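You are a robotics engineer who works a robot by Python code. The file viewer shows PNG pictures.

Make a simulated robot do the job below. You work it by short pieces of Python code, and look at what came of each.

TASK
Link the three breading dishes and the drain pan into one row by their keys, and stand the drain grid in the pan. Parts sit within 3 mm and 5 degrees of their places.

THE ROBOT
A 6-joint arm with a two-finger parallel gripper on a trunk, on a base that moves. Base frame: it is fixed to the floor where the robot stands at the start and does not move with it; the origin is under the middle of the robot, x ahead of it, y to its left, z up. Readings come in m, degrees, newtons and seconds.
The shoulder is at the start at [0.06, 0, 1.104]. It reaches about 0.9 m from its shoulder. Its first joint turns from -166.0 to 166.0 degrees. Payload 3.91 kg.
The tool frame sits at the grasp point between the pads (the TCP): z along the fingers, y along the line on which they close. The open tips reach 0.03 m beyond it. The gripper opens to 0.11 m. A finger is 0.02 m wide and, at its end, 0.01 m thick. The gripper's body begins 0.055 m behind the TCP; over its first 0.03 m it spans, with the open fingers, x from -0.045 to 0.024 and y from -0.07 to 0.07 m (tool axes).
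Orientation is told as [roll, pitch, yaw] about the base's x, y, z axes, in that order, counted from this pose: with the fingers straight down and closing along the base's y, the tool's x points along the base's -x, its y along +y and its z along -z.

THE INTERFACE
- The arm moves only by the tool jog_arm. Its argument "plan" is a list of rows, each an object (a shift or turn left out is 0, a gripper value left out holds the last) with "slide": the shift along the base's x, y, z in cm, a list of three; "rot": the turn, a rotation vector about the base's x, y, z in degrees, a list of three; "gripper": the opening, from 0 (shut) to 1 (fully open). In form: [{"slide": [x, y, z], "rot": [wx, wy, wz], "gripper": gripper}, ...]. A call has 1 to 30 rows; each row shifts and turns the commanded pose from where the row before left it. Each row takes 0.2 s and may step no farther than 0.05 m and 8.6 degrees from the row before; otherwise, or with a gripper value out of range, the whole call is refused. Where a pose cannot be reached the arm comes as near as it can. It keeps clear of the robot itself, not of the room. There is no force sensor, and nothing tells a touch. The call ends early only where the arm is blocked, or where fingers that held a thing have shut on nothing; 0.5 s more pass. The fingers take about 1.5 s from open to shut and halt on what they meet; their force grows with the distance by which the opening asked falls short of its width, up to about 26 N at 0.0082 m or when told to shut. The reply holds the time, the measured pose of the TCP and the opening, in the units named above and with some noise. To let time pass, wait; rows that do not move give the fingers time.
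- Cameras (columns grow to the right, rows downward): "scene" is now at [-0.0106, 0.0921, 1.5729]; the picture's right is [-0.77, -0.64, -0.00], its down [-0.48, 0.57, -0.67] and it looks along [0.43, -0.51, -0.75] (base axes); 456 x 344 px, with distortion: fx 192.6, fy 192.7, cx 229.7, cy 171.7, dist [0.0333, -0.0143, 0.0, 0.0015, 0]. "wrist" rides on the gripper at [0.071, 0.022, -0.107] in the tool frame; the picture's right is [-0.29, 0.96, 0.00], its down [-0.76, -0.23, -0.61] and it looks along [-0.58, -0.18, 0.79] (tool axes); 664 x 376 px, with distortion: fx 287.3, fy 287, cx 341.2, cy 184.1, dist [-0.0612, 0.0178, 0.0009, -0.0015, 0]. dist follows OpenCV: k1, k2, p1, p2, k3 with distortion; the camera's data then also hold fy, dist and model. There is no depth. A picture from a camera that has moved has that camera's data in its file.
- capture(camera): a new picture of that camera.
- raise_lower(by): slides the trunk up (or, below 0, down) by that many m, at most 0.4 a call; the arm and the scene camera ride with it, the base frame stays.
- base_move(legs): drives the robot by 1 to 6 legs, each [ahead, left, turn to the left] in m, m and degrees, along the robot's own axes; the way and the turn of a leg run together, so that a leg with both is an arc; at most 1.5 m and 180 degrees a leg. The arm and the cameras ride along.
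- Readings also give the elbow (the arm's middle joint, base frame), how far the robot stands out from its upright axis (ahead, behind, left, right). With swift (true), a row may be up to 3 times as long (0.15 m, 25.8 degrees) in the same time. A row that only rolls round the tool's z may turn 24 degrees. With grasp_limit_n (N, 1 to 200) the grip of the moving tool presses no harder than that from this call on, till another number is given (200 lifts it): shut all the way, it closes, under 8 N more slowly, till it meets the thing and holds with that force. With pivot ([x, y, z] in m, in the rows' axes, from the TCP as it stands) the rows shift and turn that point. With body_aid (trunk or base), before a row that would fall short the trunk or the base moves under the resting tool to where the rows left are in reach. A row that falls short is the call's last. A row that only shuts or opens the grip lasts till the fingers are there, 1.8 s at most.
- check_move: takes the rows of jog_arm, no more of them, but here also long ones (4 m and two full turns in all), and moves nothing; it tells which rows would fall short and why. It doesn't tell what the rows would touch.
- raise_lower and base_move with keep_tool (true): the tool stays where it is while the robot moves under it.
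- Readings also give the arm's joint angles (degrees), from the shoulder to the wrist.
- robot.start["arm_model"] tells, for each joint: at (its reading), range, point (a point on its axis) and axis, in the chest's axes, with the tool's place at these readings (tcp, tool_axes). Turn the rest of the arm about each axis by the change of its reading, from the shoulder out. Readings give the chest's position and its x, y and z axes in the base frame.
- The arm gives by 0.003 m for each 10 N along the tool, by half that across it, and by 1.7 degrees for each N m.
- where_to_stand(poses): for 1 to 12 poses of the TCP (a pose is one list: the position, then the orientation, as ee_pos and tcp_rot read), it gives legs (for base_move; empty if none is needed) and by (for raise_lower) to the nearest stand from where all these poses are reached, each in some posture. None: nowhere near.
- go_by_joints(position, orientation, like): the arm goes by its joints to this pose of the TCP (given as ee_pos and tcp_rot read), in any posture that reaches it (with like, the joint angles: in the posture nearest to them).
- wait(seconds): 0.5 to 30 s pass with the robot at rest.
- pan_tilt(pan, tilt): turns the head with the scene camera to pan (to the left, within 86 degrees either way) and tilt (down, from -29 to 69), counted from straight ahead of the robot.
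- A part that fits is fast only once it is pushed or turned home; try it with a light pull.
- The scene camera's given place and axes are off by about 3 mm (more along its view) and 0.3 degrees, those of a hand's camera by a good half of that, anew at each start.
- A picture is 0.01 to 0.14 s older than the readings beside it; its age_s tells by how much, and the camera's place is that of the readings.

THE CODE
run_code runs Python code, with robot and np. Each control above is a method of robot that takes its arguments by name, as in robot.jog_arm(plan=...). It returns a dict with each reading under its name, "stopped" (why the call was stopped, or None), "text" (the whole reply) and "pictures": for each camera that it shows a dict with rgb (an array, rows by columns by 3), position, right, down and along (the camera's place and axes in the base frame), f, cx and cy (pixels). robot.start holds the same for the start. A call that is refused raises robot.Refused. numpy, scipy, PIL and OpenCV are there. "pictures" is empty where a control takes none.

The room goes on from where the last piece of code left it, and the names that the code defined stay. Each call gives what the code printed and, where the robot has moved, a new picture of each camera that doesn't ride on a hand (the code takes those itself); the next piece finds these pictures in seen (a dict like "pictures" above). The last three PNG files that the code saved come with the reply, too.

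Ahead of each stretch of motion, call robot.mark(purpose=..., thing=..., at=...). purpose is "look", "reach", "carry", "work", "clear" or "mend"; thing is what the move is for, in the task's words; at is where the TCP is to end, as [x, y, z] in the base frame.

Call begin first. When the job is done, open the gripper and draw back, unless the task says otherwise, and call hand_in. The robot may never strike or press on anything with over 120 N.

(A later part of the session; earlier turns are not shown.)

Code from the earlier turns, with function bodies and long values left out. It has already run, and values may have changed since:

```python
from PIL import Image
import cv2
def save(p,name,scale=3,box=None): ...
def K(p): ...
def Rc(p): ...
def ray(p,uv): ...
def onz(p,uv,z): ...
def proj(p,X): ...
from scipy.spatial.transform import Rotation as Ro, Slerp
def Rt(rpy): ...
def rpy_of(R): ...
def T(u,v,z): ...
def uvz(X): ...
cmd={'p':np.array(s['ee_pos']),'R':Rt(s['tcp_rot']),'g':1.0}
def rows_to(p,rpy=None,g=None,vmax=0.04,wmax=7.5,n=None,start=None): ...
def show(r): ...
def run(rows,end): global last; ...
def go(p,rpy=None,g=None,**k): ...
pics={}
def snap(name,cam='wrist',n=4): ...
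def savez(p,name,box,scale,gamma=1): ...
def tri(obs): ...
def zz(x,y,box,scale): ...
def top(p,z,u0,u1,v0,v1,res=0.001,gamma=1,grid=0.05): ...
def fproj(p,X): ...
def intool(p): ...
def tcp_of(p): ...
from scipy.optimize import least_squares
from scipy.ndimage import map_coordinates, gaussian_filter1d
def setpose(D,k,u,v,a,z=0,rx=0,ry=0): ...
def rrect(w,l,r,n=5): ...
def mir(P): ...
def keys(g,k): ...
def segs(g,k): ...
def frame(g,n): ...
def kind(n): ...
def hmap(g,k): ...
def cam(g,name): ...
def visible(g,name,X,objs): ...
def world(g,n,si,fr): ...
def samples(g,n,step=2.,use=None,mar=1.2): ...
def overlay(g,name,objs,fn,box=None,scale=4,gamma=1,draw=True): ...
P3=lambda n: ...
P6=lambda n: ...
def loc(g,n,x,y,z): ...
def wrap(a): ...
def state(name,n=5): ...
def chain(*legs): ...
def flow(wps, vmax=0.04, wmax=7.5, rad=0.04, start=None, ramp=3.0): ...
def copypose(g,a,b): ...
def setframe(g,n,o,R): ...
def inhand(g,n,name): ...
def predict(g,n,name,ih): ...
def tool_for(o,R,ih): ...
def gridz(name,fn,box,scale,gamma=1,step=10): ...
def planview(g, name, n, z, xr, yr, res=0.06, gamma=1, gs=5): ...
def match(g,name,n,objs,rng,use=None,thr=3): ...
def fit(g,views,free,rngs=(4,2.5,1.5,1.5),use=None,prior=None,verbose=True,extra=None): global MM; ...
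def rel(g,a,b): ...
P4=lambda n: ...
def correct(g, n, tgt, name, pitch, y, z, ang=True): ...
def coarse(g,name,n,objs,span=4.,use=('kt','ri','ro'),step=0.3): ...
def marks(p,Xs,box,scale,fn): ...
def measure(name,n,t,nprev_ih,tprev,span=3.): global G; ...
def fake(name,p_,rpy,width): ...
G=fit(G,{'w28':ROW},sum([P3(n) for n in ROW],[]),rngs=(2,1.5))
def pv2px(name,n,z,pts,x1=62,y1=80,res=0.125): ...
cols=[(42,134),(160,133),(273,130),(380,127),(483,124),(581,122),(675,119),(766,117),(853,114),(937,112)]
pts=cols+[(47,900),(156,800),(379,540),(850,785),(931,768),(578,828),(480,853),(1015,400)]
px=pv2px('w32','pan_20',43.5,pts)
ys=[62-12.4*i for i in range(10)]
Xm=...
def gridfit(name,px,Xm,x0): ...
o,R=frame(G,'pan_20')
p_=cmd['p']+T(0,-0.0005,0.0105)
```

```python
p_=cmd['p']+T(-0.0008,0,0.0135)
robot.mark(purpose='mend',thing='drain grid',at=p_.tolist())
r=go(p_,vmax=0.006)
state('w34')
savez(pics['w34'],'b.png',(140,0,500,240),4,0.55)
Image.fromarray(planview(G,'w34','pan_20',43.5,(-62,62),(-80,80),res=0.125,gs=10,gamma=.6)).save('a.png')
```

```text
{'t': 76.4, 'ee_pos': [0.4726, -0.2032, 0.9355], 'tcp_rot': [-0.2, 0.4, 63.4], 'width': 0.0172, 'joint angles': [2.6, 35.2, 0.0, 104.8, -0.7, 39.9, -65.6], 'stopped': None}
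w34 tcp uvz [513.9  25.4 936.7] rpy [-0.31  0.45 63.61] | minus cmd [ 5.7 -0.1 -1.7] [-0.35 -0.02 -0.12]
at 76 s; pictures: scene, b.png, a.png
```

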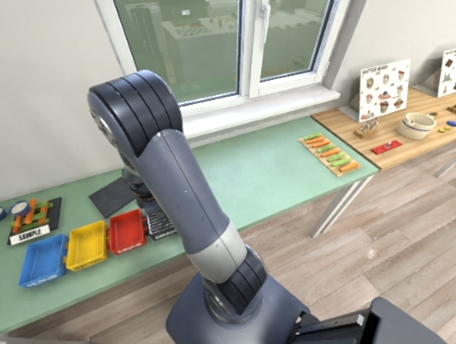

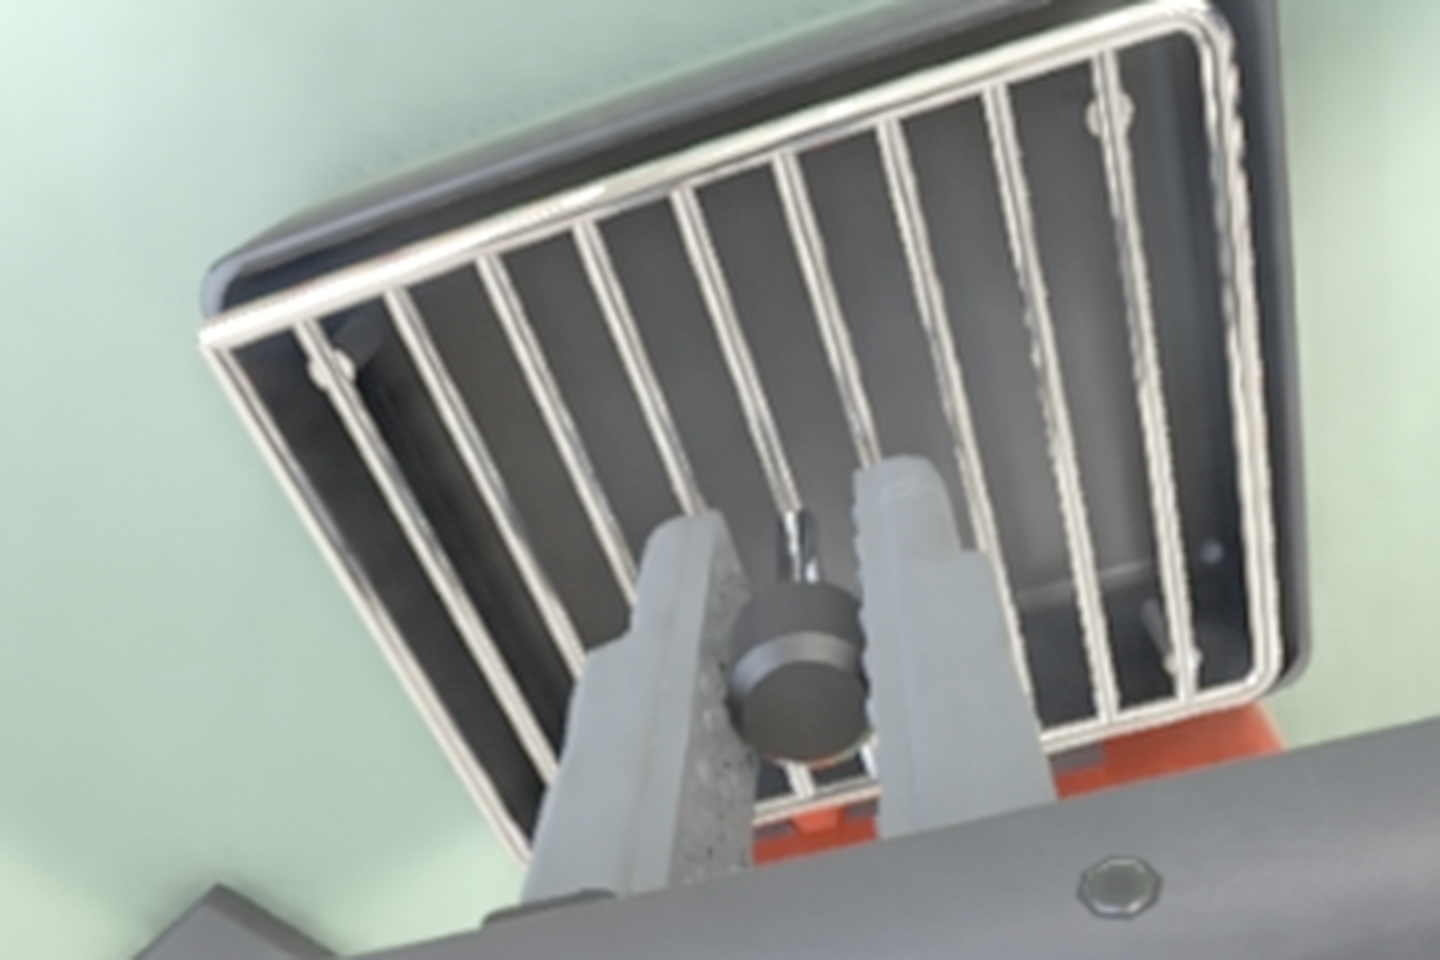

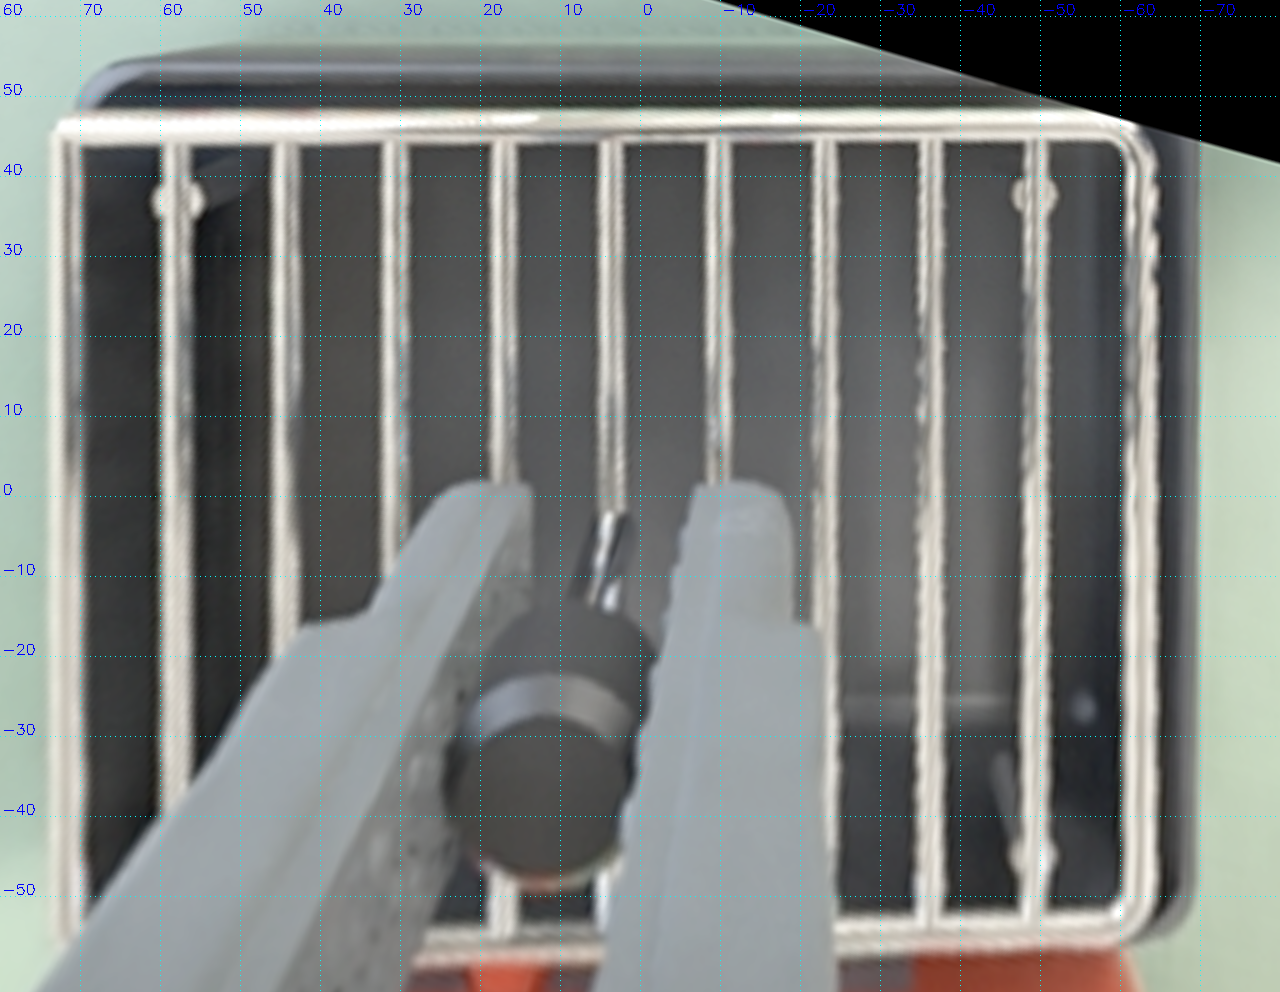

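```python
def barfit(name,x0,hl=63.5,hw=48.7,free_w=False,rngs=(5,3,2),verbose=True):
    c=cam(G,name); lum=pics[name]['rgb'].astype(float).mean(-1); x=np.array(list(x0)+[hw],float)
    P=[(a,b,0) for b in np.linspace(-1,.8,10) for a in np.linspace(-.7,.7,15)]+[(a,b,1) for a in (-1,1) for b0 in np.linspace(-.7,.9,9) for b in (b0-.03,b0,b0+.03)]
    P=np.array(P)
    def W(x,P):
        h=dict(G); setpose(h,'g',*x[:6]); o,R=frame(h,'g'); return np.c_[P[:,0]*x[6],P[:,1]*hl,0*P[:,0]]/1000@R.T+o
    for rng in rngs:
        X=W(x,P); ok,uv=visible(G,name,X,[]); Q=P[ok]; uv=uv[ok]; X=X[ok]
        tn=fproj(c,W(x,Q+np.c_[.01*(1-Q[:,2]),.01*Q[:,2],0*Q[:,2]]))-uv; tn/=np.linalg.norm(tn,axis=1,keepdims=True); nr=np.c_[-tn[:,1],tn[:,0]]
        ss=np.arange(-rng-5,rng+5.01,.1); S=uv[:,None]+nr[:,None]*ss[None,:,None]
        pr=map_coordinates(lum,[S[...,1],S[...,0]],order=1,mode='nearest'); m=pr>105
        good=m.any(1)&~m[:,0]&~m[:,-1]; lo=ss[m.argmax(1)]; hi=ss[::-1][m[:,::-1].argmax(1)]; good&=(hi-lo>3)&(hi-lo<10)
        q=(uv+nr*((lo+hi)/2)[:,None])[good]; Q=Q[good]; nr=nr[good]
        f=lambda y:np.r_[((fproj(c,W(y,Q))-q)*nr).sum(1),(y[6]-hw)*(0.01 if free_w else 100)]
        o=least_squares(f,x,loss='soft_l1',f_scale=.3); x=o.x
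    if verbose: print(name,'grid',x.round(2),'n',len(Q),(Q[:,2]*(Q[:,0]<0)).sum(),'med',np.median(abs(o.fun)).round(2))
    return x
def panfit(name,n,prev,span=2.5):
    global G
    # outer outline of the pan against the table only
    copypose(G,prev,n); c=cam(G,name); out={}
    im=planview(G,name,n,43.5,(-62,62),(-80,80),res=0.05,gs=1000).astype(float)
    gr=im[...,1]-0.5*(im[...,0]+im[...,2]); lum=im.mean(-1)
    ys=80-np.arange(im.shape[1])*.05; xs=62-np.arange(im.shape[0])*.05
    E=[]
    for x_ in range(-40,41,10):
        row=lum[abs(xs-x_)<3].mean(0); k=(ys<-67.5)&(ys>-73.5); d_=gaussian_filter1d(row,5,order=1); E.append((x_,ys[k][d_[k].argmax()]))
    E=np.array(E); pf=np.polyfit(E[:,0],E[:,1],1)
    F=[]
    for y_ in range(-20,56,10):
        col=lum[:,abs(ys-y_)<4].mean(1); k=(xs<54)&(xs>50.2); d_=-gaussian_filter1d(col,5,order=1); kk=(xs<54.8)&(xs>51.5)
        F.append((y_,xs[kk][gaussian_filter1d(im[:,abs(ys-y_)<4,2].mean(1),5)[kk].argmax()]))
    F=np.array(F); pg=np.polyfit(F[:,0],F[:,1],1)
    print(name,'pan: near end outer y %.2f (angle %.2f), right rim glint x %.2f (angle %.2f)'%(pf[1],np.degrees(pf[0]),pg[1],-np.degrees(pg[0])))
    return pf,pg
GX={}
for name,x0 in (('w31',[513.5,24,-90.2,49.5,0,0]),('w32',[523.2,27.3,-90.8,32.7,13.8,-1.3]),('w33',[520.7,27,-90.5,37,10.5,-1]),('w34',[515.7,25.5,-90.3,50,1,0])):
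    x=barfit(name,x0,free_w=True); GX[name]=x; panfit(name,'pan_t','pan_20')
    setpose(G,'grid_t',*x[:6]); o,R=frame(G,'pan_20')
    print('   ',[((loc(G,'grid_t',*c_,0)-o)@R*1000).round(1).tolist() for c_ in ((0,0),(x[6],63.5),(-x[6],63.5),(x[6],-63.5),(-x[6],-63.5))])
```

```text
w31 grid [513.36  24.01 -90.09  50.51  -0.1   -0.71  48.69] n 130 8.0 med 0.09
w31 pan: near end outer y -70.88 (angle -0.22), right rim glint x 54.09 (angle 0.93)
    [[-0.3, 0.4, 49.7], [48.3, 63.9, 50.2], [-49.0, 63.8, 49.0], [48.4, -63.1, 50.4], [-48.9, -63.2, 49.2]]
w32 grid [523.32  26.54 -90.63  33.13  13.87  -0.24  48.08] n 87 3.0 med 0.19
w32 pan: near end outer y -69.04 (angle -0.17), right rim glint x 53.08 (angle 0.98)
    [[-2.8, 10.3, 32.3], [45.7, 71.5, 47.8], [-50.4, 72.4, 47.4], [44.8, -51.8, 17.3], [-51.4, -50.9, 16.9]]
w33 grid [520.7   25.67 -90.54  37.55  10.01   0.06  47.91] n 101 3.0 med 0.21
w33 pan: near end outer y -70.59 (angle -0.14), right rim glint x 52.88 (angle -0.12)
    [[-2.0, 7.7, 36.8], [46.4, 69.9, 47.7], [-49.4, 70.6, 47.8], [45.5, -55.2, 25.7], [-50.3, -54.5, 25.8]]
w34 grid [515.38  24.84 -90.26  52.23   2.08  -0.67  48.68] n 129 6.0 med 0.1
w34 pan: near end outer y -69.78 (angle -0.28), right rim glint x 53.85 (angle 0.46)
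    [[-1.1, 2.4, 51.4], [47.7, 65.7, 54.3], [-49.7, 65.9, 53.2], [47.4, -61.2, 49.7], [-49.9, -61.0, 48.6]]
at 76 s; pictures: none, as the robot has not moved
```

```python
state('w35'); x=barfit('w35',GX['w34'][:6],hw=48.6); panfit('w35','pan_t','pan_20')
```

```text
w35 tcp uvz [513.9  25.4 936.7] rpy [-0.31  0.45 63.61] | minus cmd [ 5.7 -0.1 -1.7] [-0.35 -0.02 -0.12]
w35 grid [515.39  24.77 -90.25  52.27   2.05  -0.54  48.6 ] n 127 6.0 med 0.11
w35 pan: near end outer y -69.77 (angle -0.29), right rim glint x 53.85 (angle 0.46)
at 76 s; pictures: none, as the robot has not moved
```

```python
def gridto(name,x,tgt):
    setpose(G,'grid_t',*x[:6]); ih_=inhand(G,'grid_t',name); a,b=tcp_of(pics[name])
    q=uvz(loc(G,'pan_20',*tgt[:3]))*1000; setpose(G,'grid_g',q[0],q[1],G['pan_20.a']+tgt[3],q[2]-G['zt'])
    p_,r_=tool_for(*frame(G,'grid_g'),ih_); dR=Rt(r_)@b.T
    print('shift uvz',(uvz(p_-a)*1000).round(2),'turn',uvz(Ro.from_matrix(dR).as_rotvec(degrees=True)).round(2))
    return cmd['p']+p_-a,rpy_of(dR@cmd['R']),ih_
def gridlook(name,ih_):
    state(name); predict(G,'grid_t',name,ih_)
    x=barfit(name,[G['grid_t.'+k] for k in ('u','v','a','z','rx','ry')],hw=48.6); pf,pg=panfit(name,'pan_t','pan_20')
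    setpose(G,'grid_t',*x[:6]); o,R=frame(G,'pan_20'); print('grid centre in pan_20',((loc(G,'grid_t',0,0,0)-o)@R*1000).round(2),'angle',round(x[2]-G['pan_20.a'],2))
    savez(pics[name],'b.png',(140,0,500,240),4,0.55)
    Image.fromarray(planview(G,name,'pan_20',43.5,(-62,62),(-80,80),res=0.125,gs=10,gamma=.6)).save('a.png')
    return x
p_,r_,ig=gridto('w35',x,(0.0,-0.2,48.8,-0.2))
robot.mark(purpose='mend',thing='drain grid',at=p_.tolist())
r=go(p_,r_,vmax=0.004)
x=gridlook('w36',ig)
```

```text
shift uvz [-1.19 -1.42 -2.63] turn [ 0.55  2.05 -0.09]
{'t': 77.4, 'ee_pos': [0.4695, -0.2025, 0.9341], 'tcp_rot': [1.6, -0.3, 63.5], 'width': 0.0172, 'joint angles': [3.4, 35.8, 0.0, 104.3, 1.2, 41.2, -67.9], 'stopped': None}
w36 tcp uvz [510.8  23.6 934.6] rpy [ 1.48 -0.15 63.61] | minus cmd [ 3.8 -0.4 -1.2] [-0.41 -0.28 -0.02]
w36 grid [511.04  23.54 -90.21  50.15   0.21   0.13  48.6 ] n 129 7.0 med 0.11
w36 pan: near end outer y -71.16 (angle 1.33), right rim glint x 53.74 (angle -0.12)
grid centre in pan_20 [ 0.18 -1.97 49.35] angle -0.07
at 77 s; pictures: scene, b.png, a.png
```

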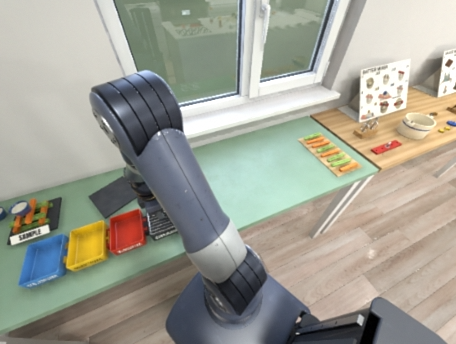

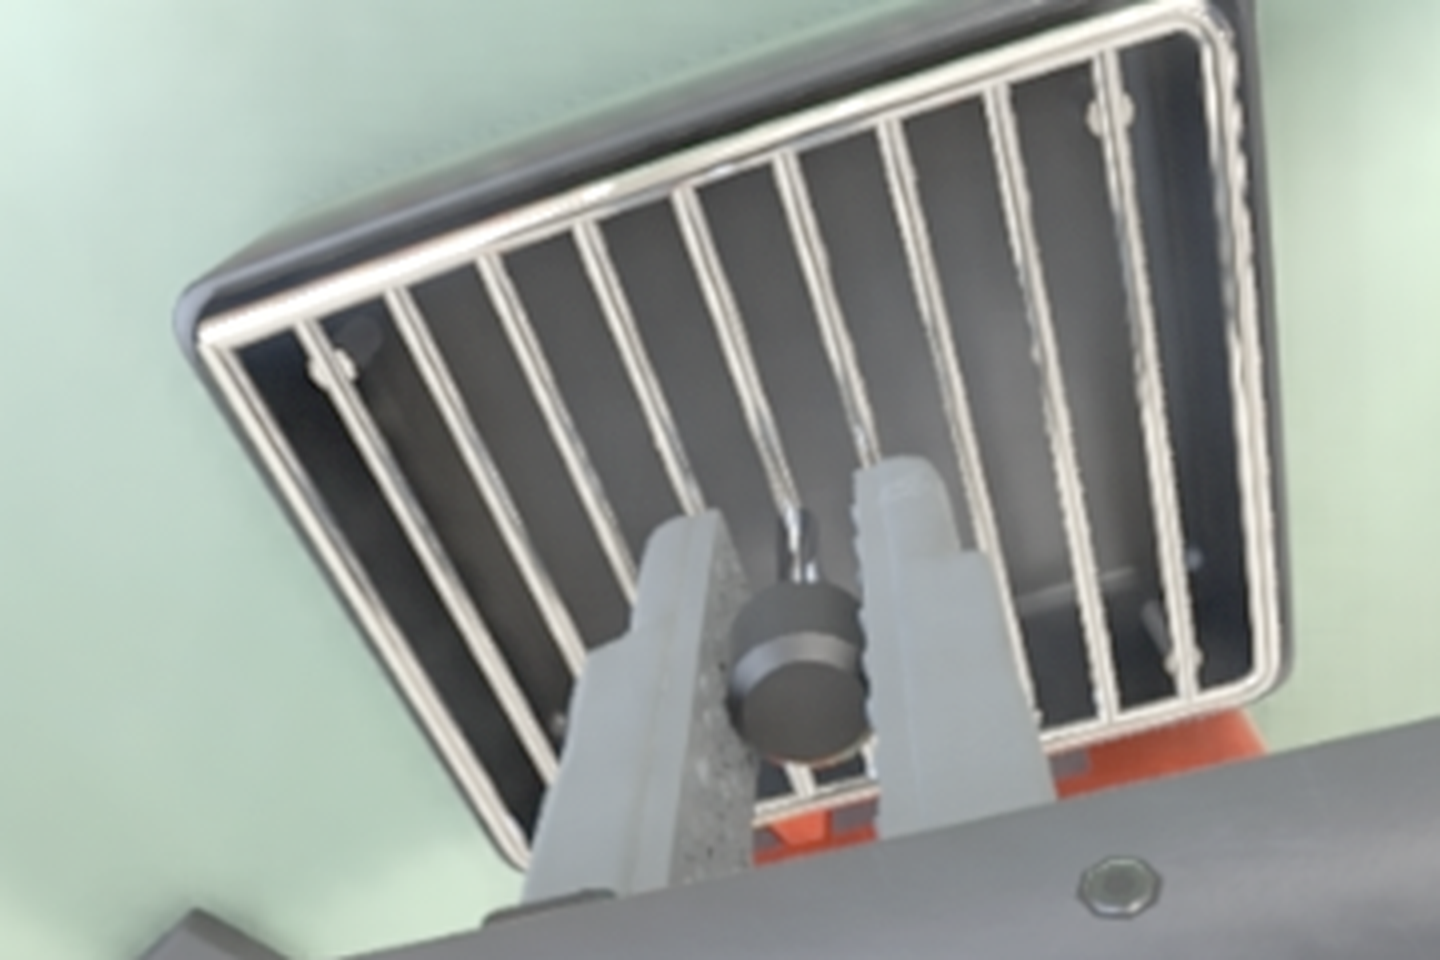

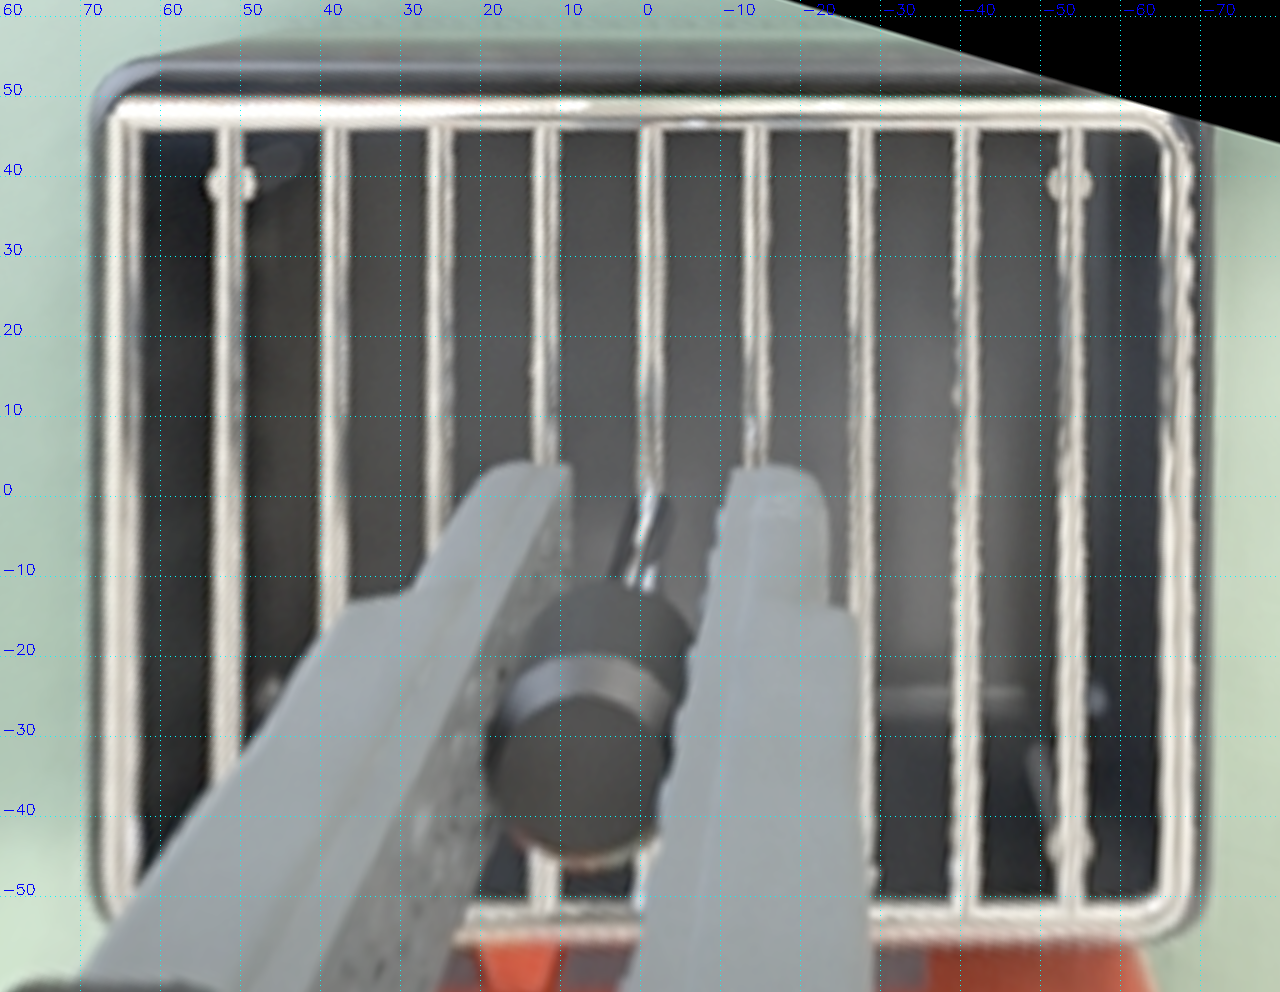

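```python
p_=cmd['p']+T(0.0005,0.0002,-0.008)
robot.mark(purpose='carry',thing='drain grid',at=(p_-[0,0,0.023]).tolist())
rows=[{'slide':T(0.05,0.02,-0.1).tolist()}]+[{'slide':[0,0,-a]} for a in (0.2,0.25,0.25)]
r=run(rows,dict(cmd,p=p_))
x=gridlook('w37',ig)
```

```text
{'t': 78.5, 'ee_pos': [0.4708, -0.2032, 0.9255], 'tcp_rot': [1.6, -0.3, 63.5], 'width': 0.0172, 'joint angles': [3.5, 37.0, 0.0, 104.3, 1.2, 40.0, -68.0], 'stopped': None}
w37 tcp uvz [513.5  24.  925.6] rpy [ 1.48 -0.24 63.6 ] | minus cmd [ 5.9 -0.3 -2.2] [-0.33 -0.32 -0.03]
w37 grid [513.7   24.41 -90.43  40.6    0.52  -0.51  48.6 ] n 124 7.0 med 0.2
w37 pan: near end outer y -69.43 (angle -0.33), right rim glint x 53.41 (angle -0.16)
grid centre in pan_20 [-0.7   0.69 39.8 ] angle -0.29
at 79 s; pictures: scene, b.png, a.png
```

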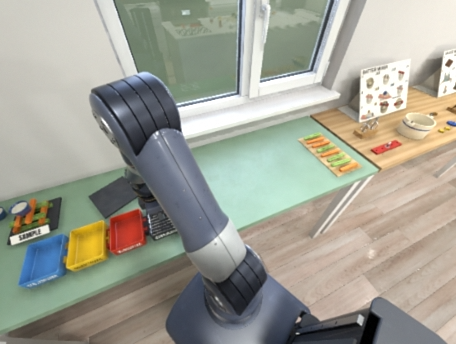

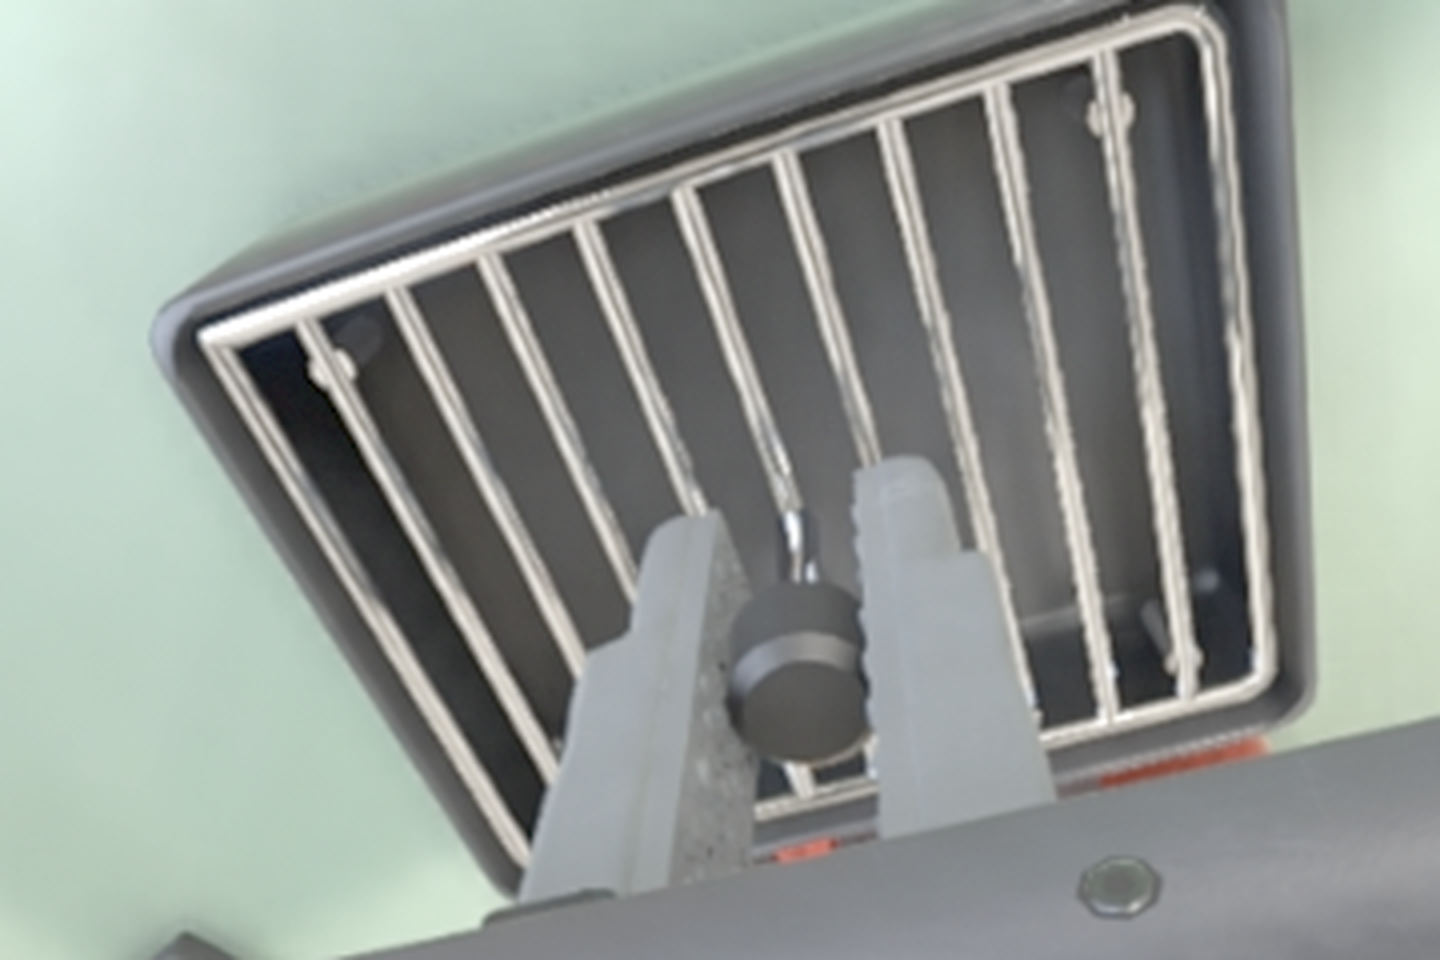

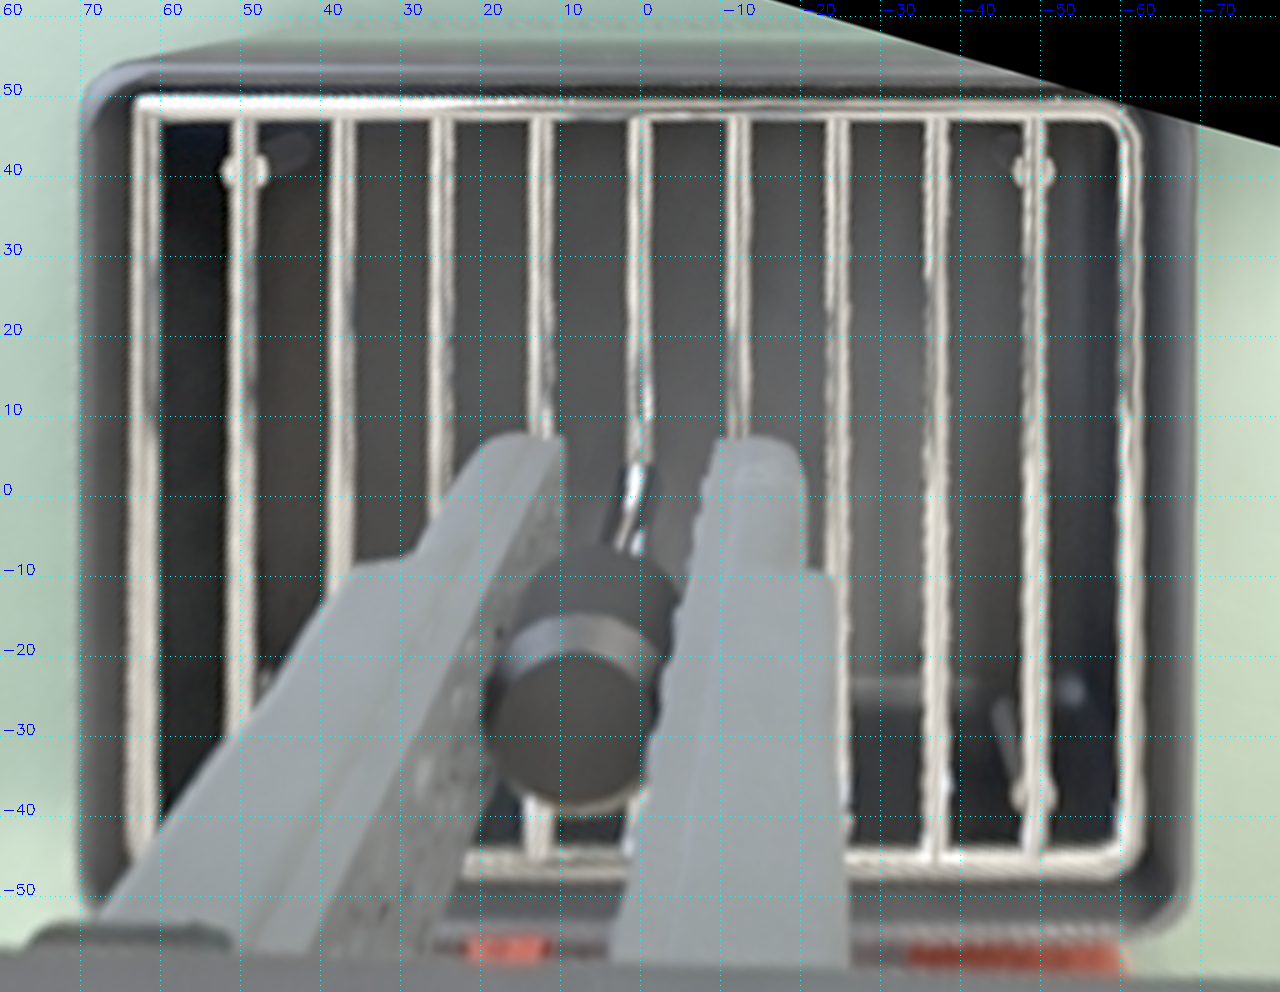

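```python
r=go(cmd['p']+T(0,0.0002,-0.0217),vmax=0.006)
x=gridlook('w38',ig)
```

```text
{'t': 79.9, 'ee_pos': [0.4701, -0.2022, 0.9065], 'tcp_rot': [1.2, -0.2, 63.5], 'width': 0.0172, 'joint angles': [3.3, 39.9, 0.0, 104.5, 1.2, 36.7, -67.8], 'stopped': None}
w38 tcp uvz [512.6  23.5 906.9] rpy [ 1.28 -0.2  63.61] | minus cmd [ 5.1 -0.9  0.8] [-0.45 -0.48 -0.03]
w38 grid [512.93  22.92 -90.38  21.23   0.02  -0.26  48.6 ] n 52 1.0 med 0.15
w38 pan: near end outer y -70.56 (angle -0.29), right rim glint x 53.52 (angle 0.98)
grid centre in pan_20 [ 0.8  -0.08 20.43] angle -0.24
at 80 s; pictures: scene, b.png, a.png
```

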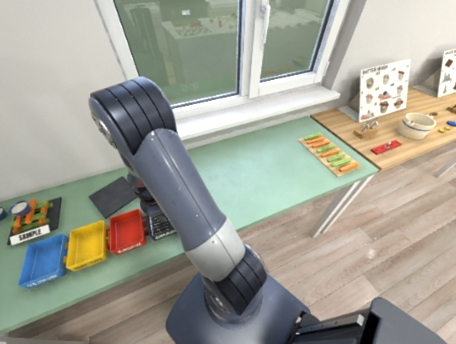

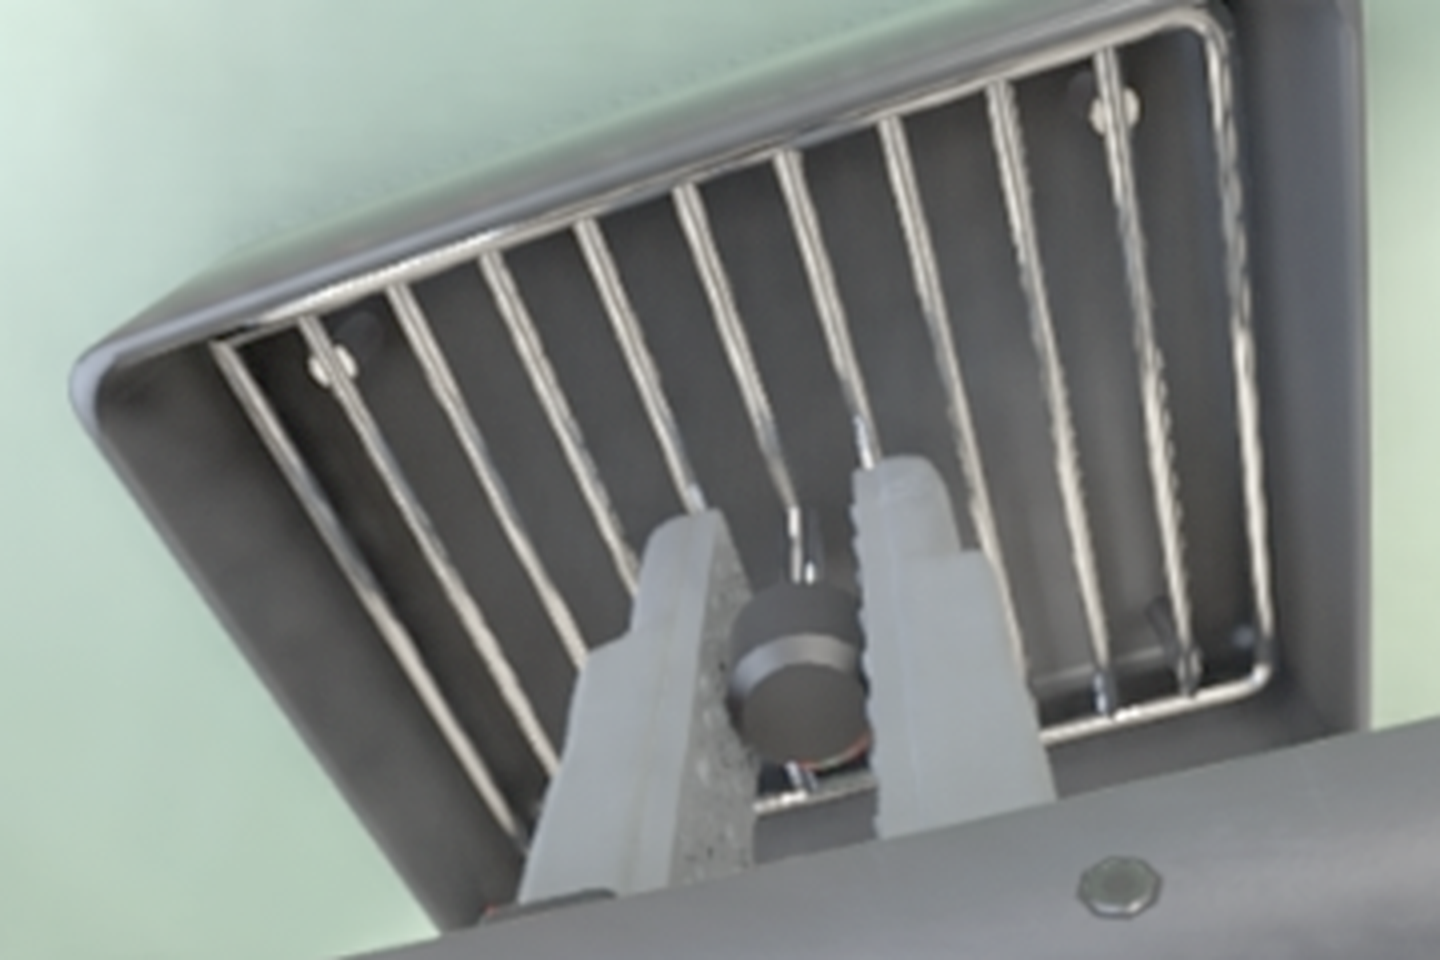

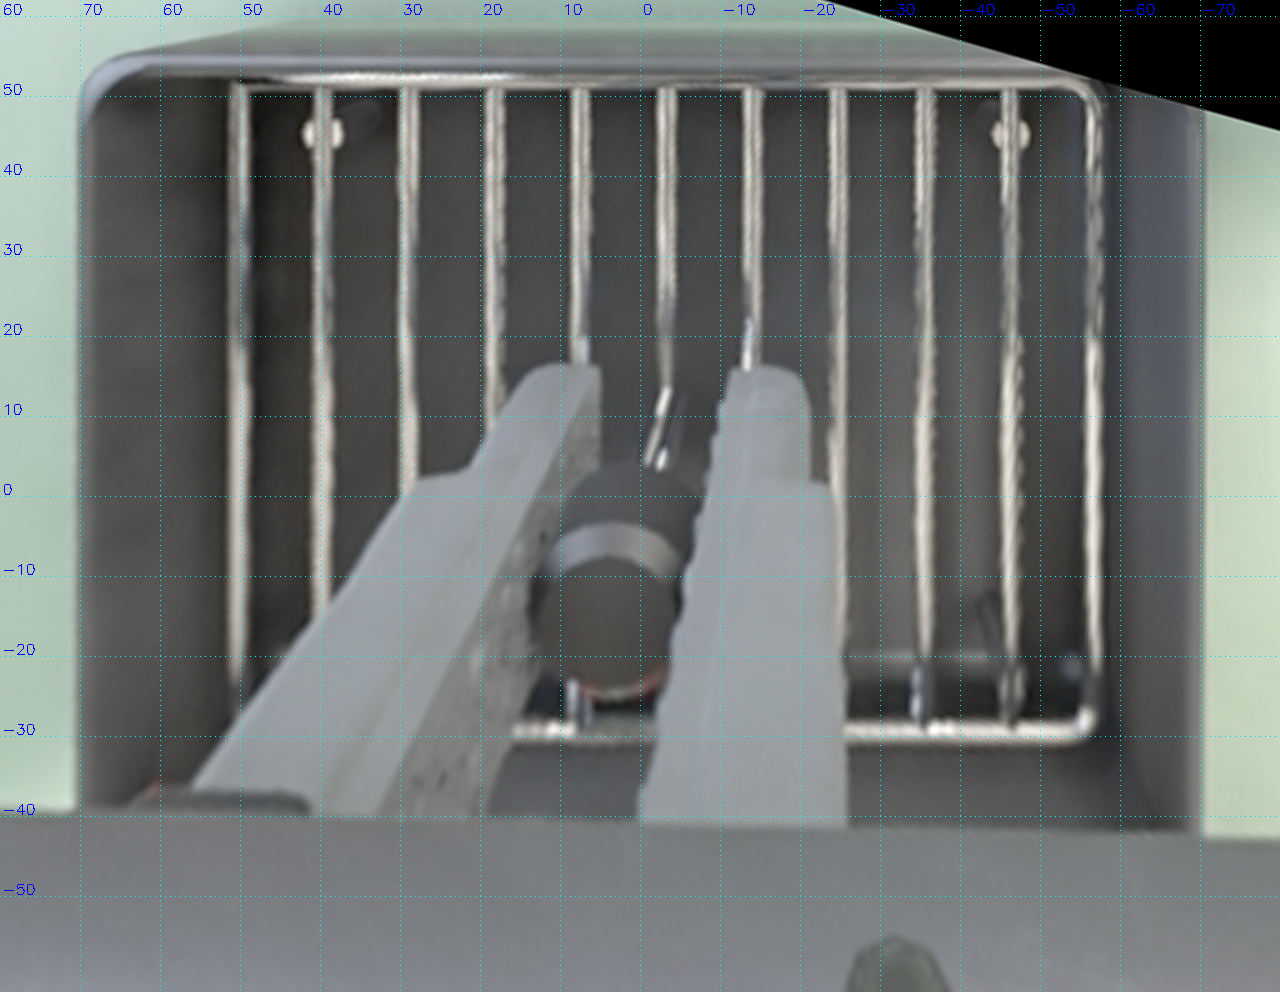

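```python
e_=T(0.48,-0.05,1.08)
robot.mark(purpose='clear',thing='drain grid',at=e_.tolist())
st=dict(cmd,g=0.4)
rows,end=flow([(cmd['p']+[0,0,0.07],None,None),(e_,[0,0,63.6],1.0)],start=st,vmax=0.035)
r=run([{'gripper':0.4}]+rows,end)
state('w39'); snap('s39','scene',10)
save(pics['w39'],'a.png',2.4)
savez(pics['s39'],'b.png',(0,150,240,310),6)
```

```text
{'t': 82.7, 'ee_pos': [0.4136, -0.2584, 1.0798], 'tcp_rot': [-0.1, 0.2, 63.5], 'width': 0.1098, 'joint angles': [13.0, 11.7, 0.0, 106.0, -0.3, 62.2, -76.5], 'stopped': None}
w39 tcp uvz [ 484.6  -52.1 1078.7] rpy [-0.2   0.26 63.59] | minus cmd [ 4.6 -2.1 -1.3] [-0.32 -0.06 -0.01]
at 83 s; pictures: scene, a.png, b.png
```

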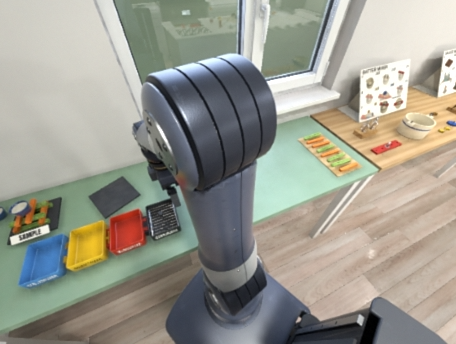

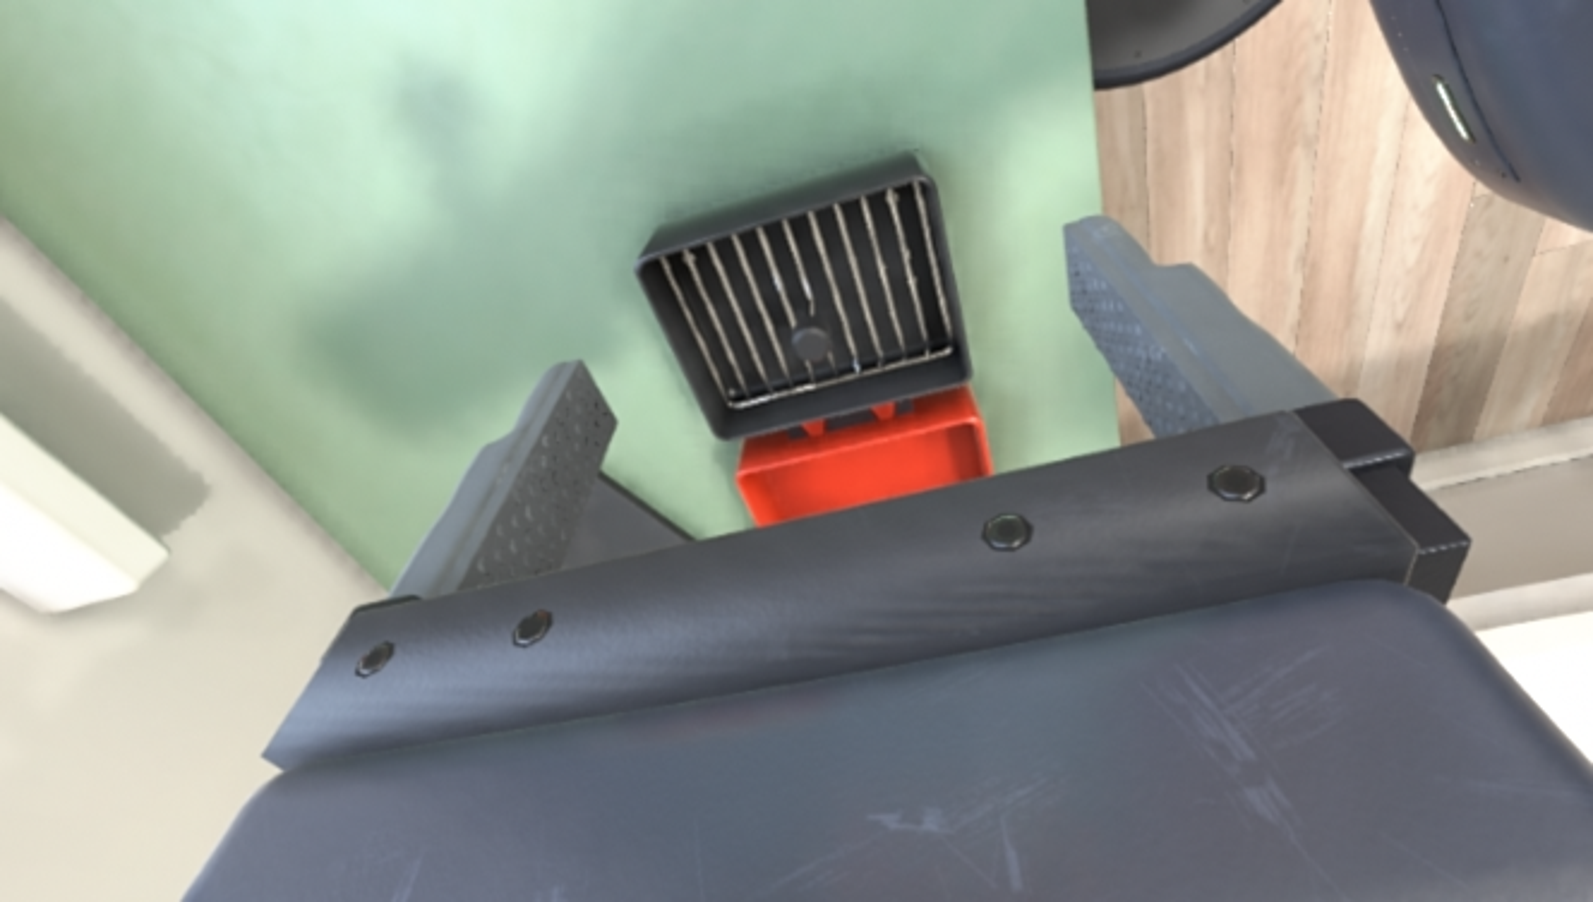

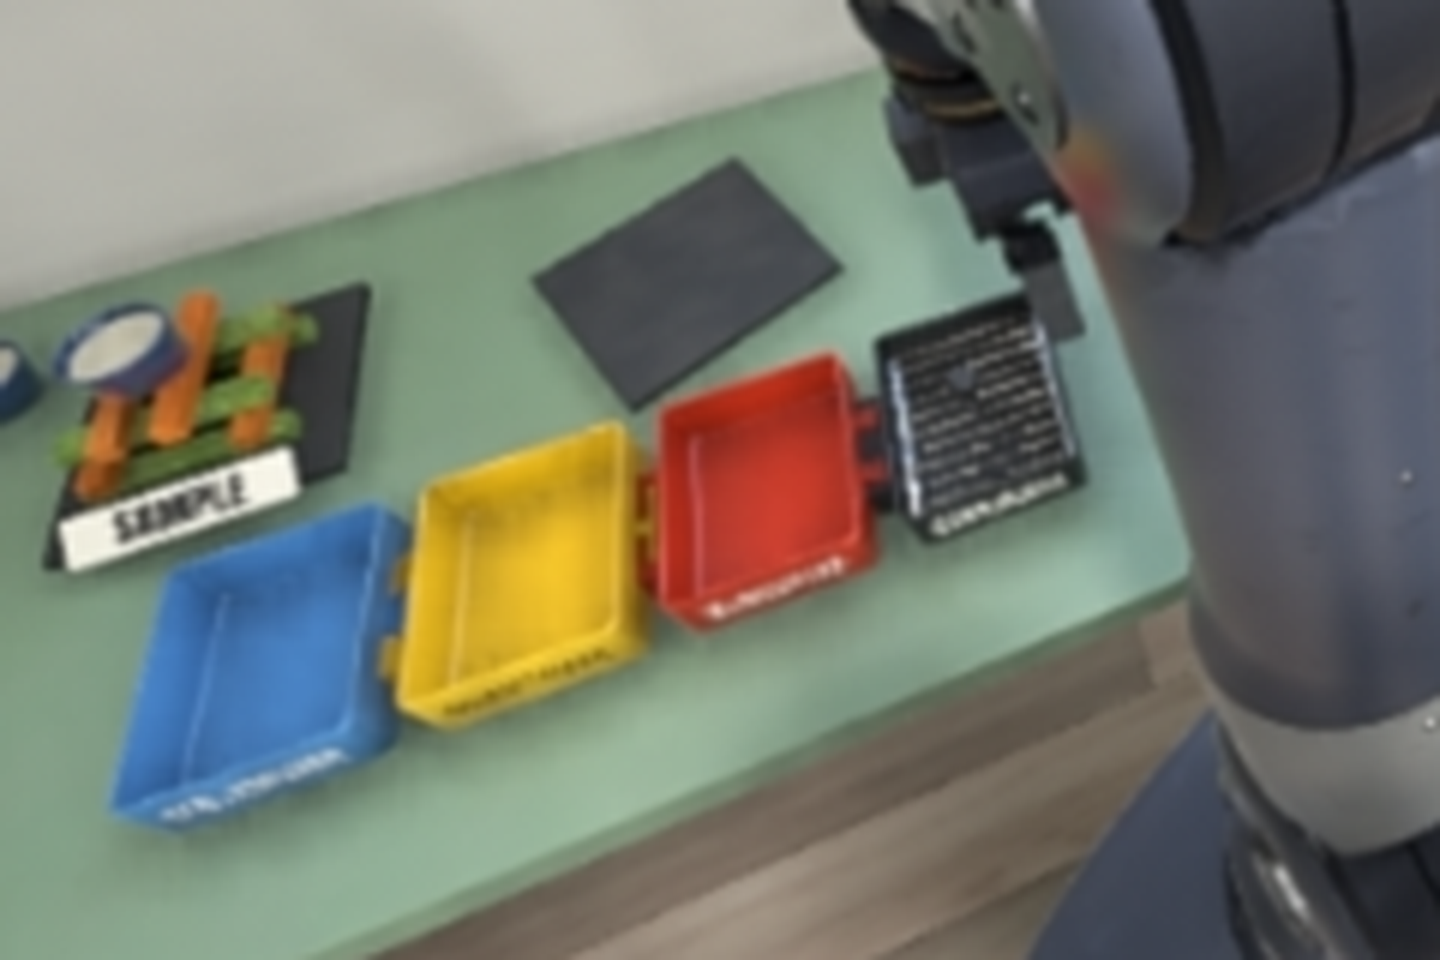

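```python
copypose(G,'pan_r','pan_e'); copypose(G,'red_r','red_e')
G=fit(G,{'w39':['pan_e','red_e']},P3('pan_e')+P3('red_e'),rngs=(3,2,1.5),use=('ro','bo','kt')); rel(G,'red_e','pan_e')
Image.fromarray(np.vstack([planview(G,'w39','pan_e',z,(-100,62),(-85,85),res=0.2,gs=10,gamma=.6) for z in (43.5,19.7)])).save('a.png')
a=pics['s39']['rgb'][200:295,10:150].astype(np.float32).mean(-1); b=pics['s29']['rgb'][200:295,10:150].astype(np.float32).mean(-1)
print('shift of the dishes since before the grid (px)',cv2.phaseCorrelate(a,b,cv2.createHanningWindow(a.shape[::-1],cv2.CV_32F)))
```

```text
n 191 med 0.173 pan_e.u=512.18(0.04) pan_e.v=23.36(0.07) pan_e.a=-90.48(0.07) red_e.u=512.44(0.67) red_e.v=152.74(2.21) red_e.a=-89.42(1.09)
   [('w39', 'pan_e', 163, 0.19), ('w39', 'red_e', 22, 0.19)]
red_e in pan_e : at key pitch 129.39 y 0.32 z 0.00 angles [0.   0.   1.06]
shift of the dishes since before the grid (px) ((-0.06878335777201983, 0.09794034521446804), 0.9377246096178338)
at 83 s; pictures: a.png
```

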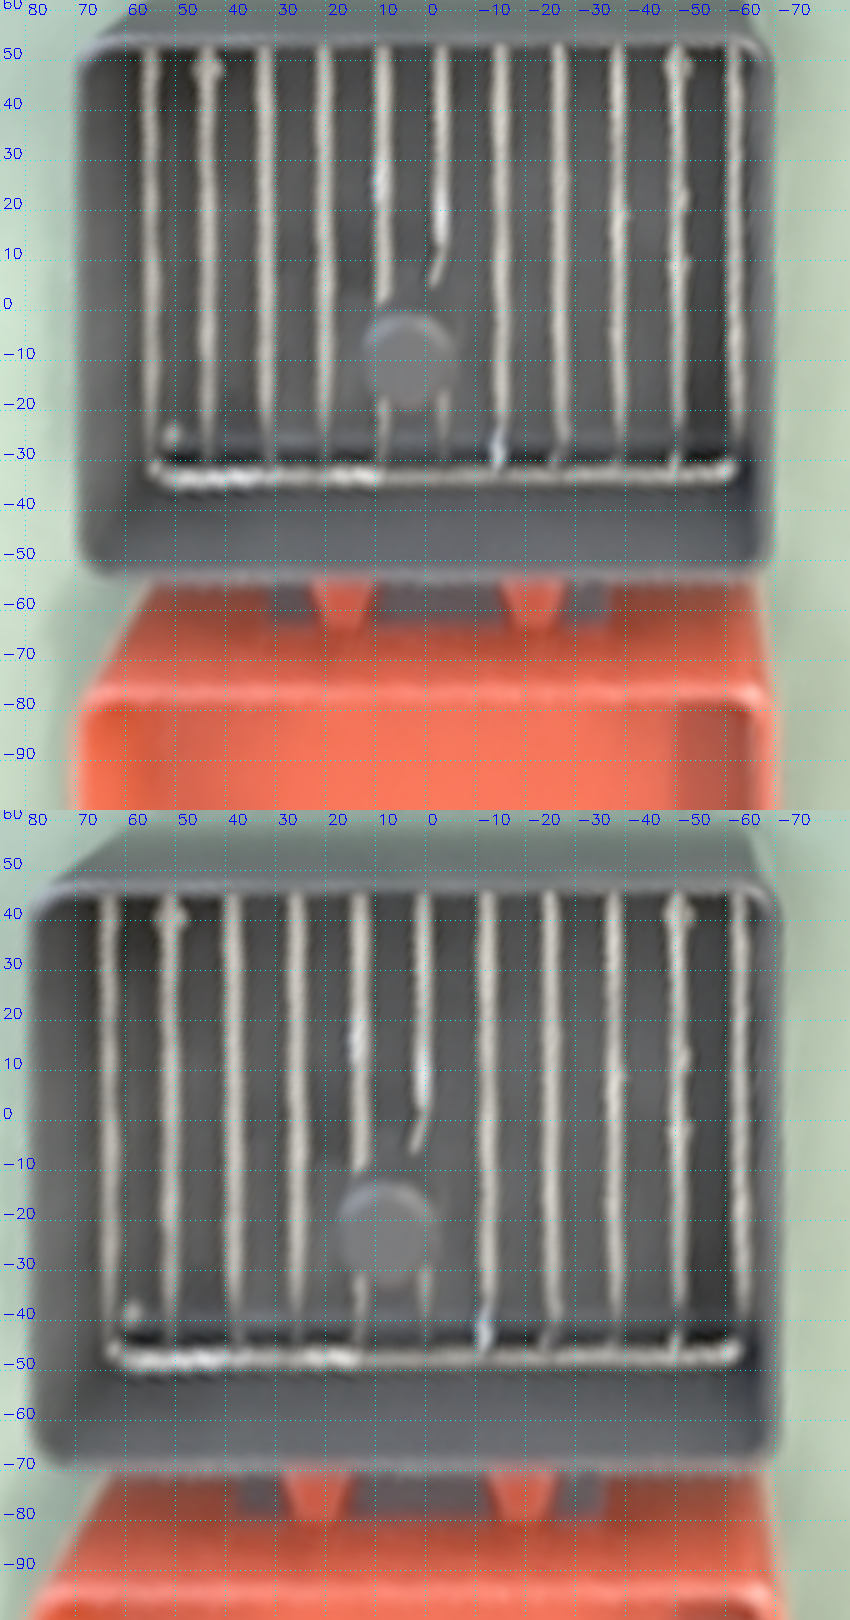

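Request:
hand_in()

```text
Handed in.
```

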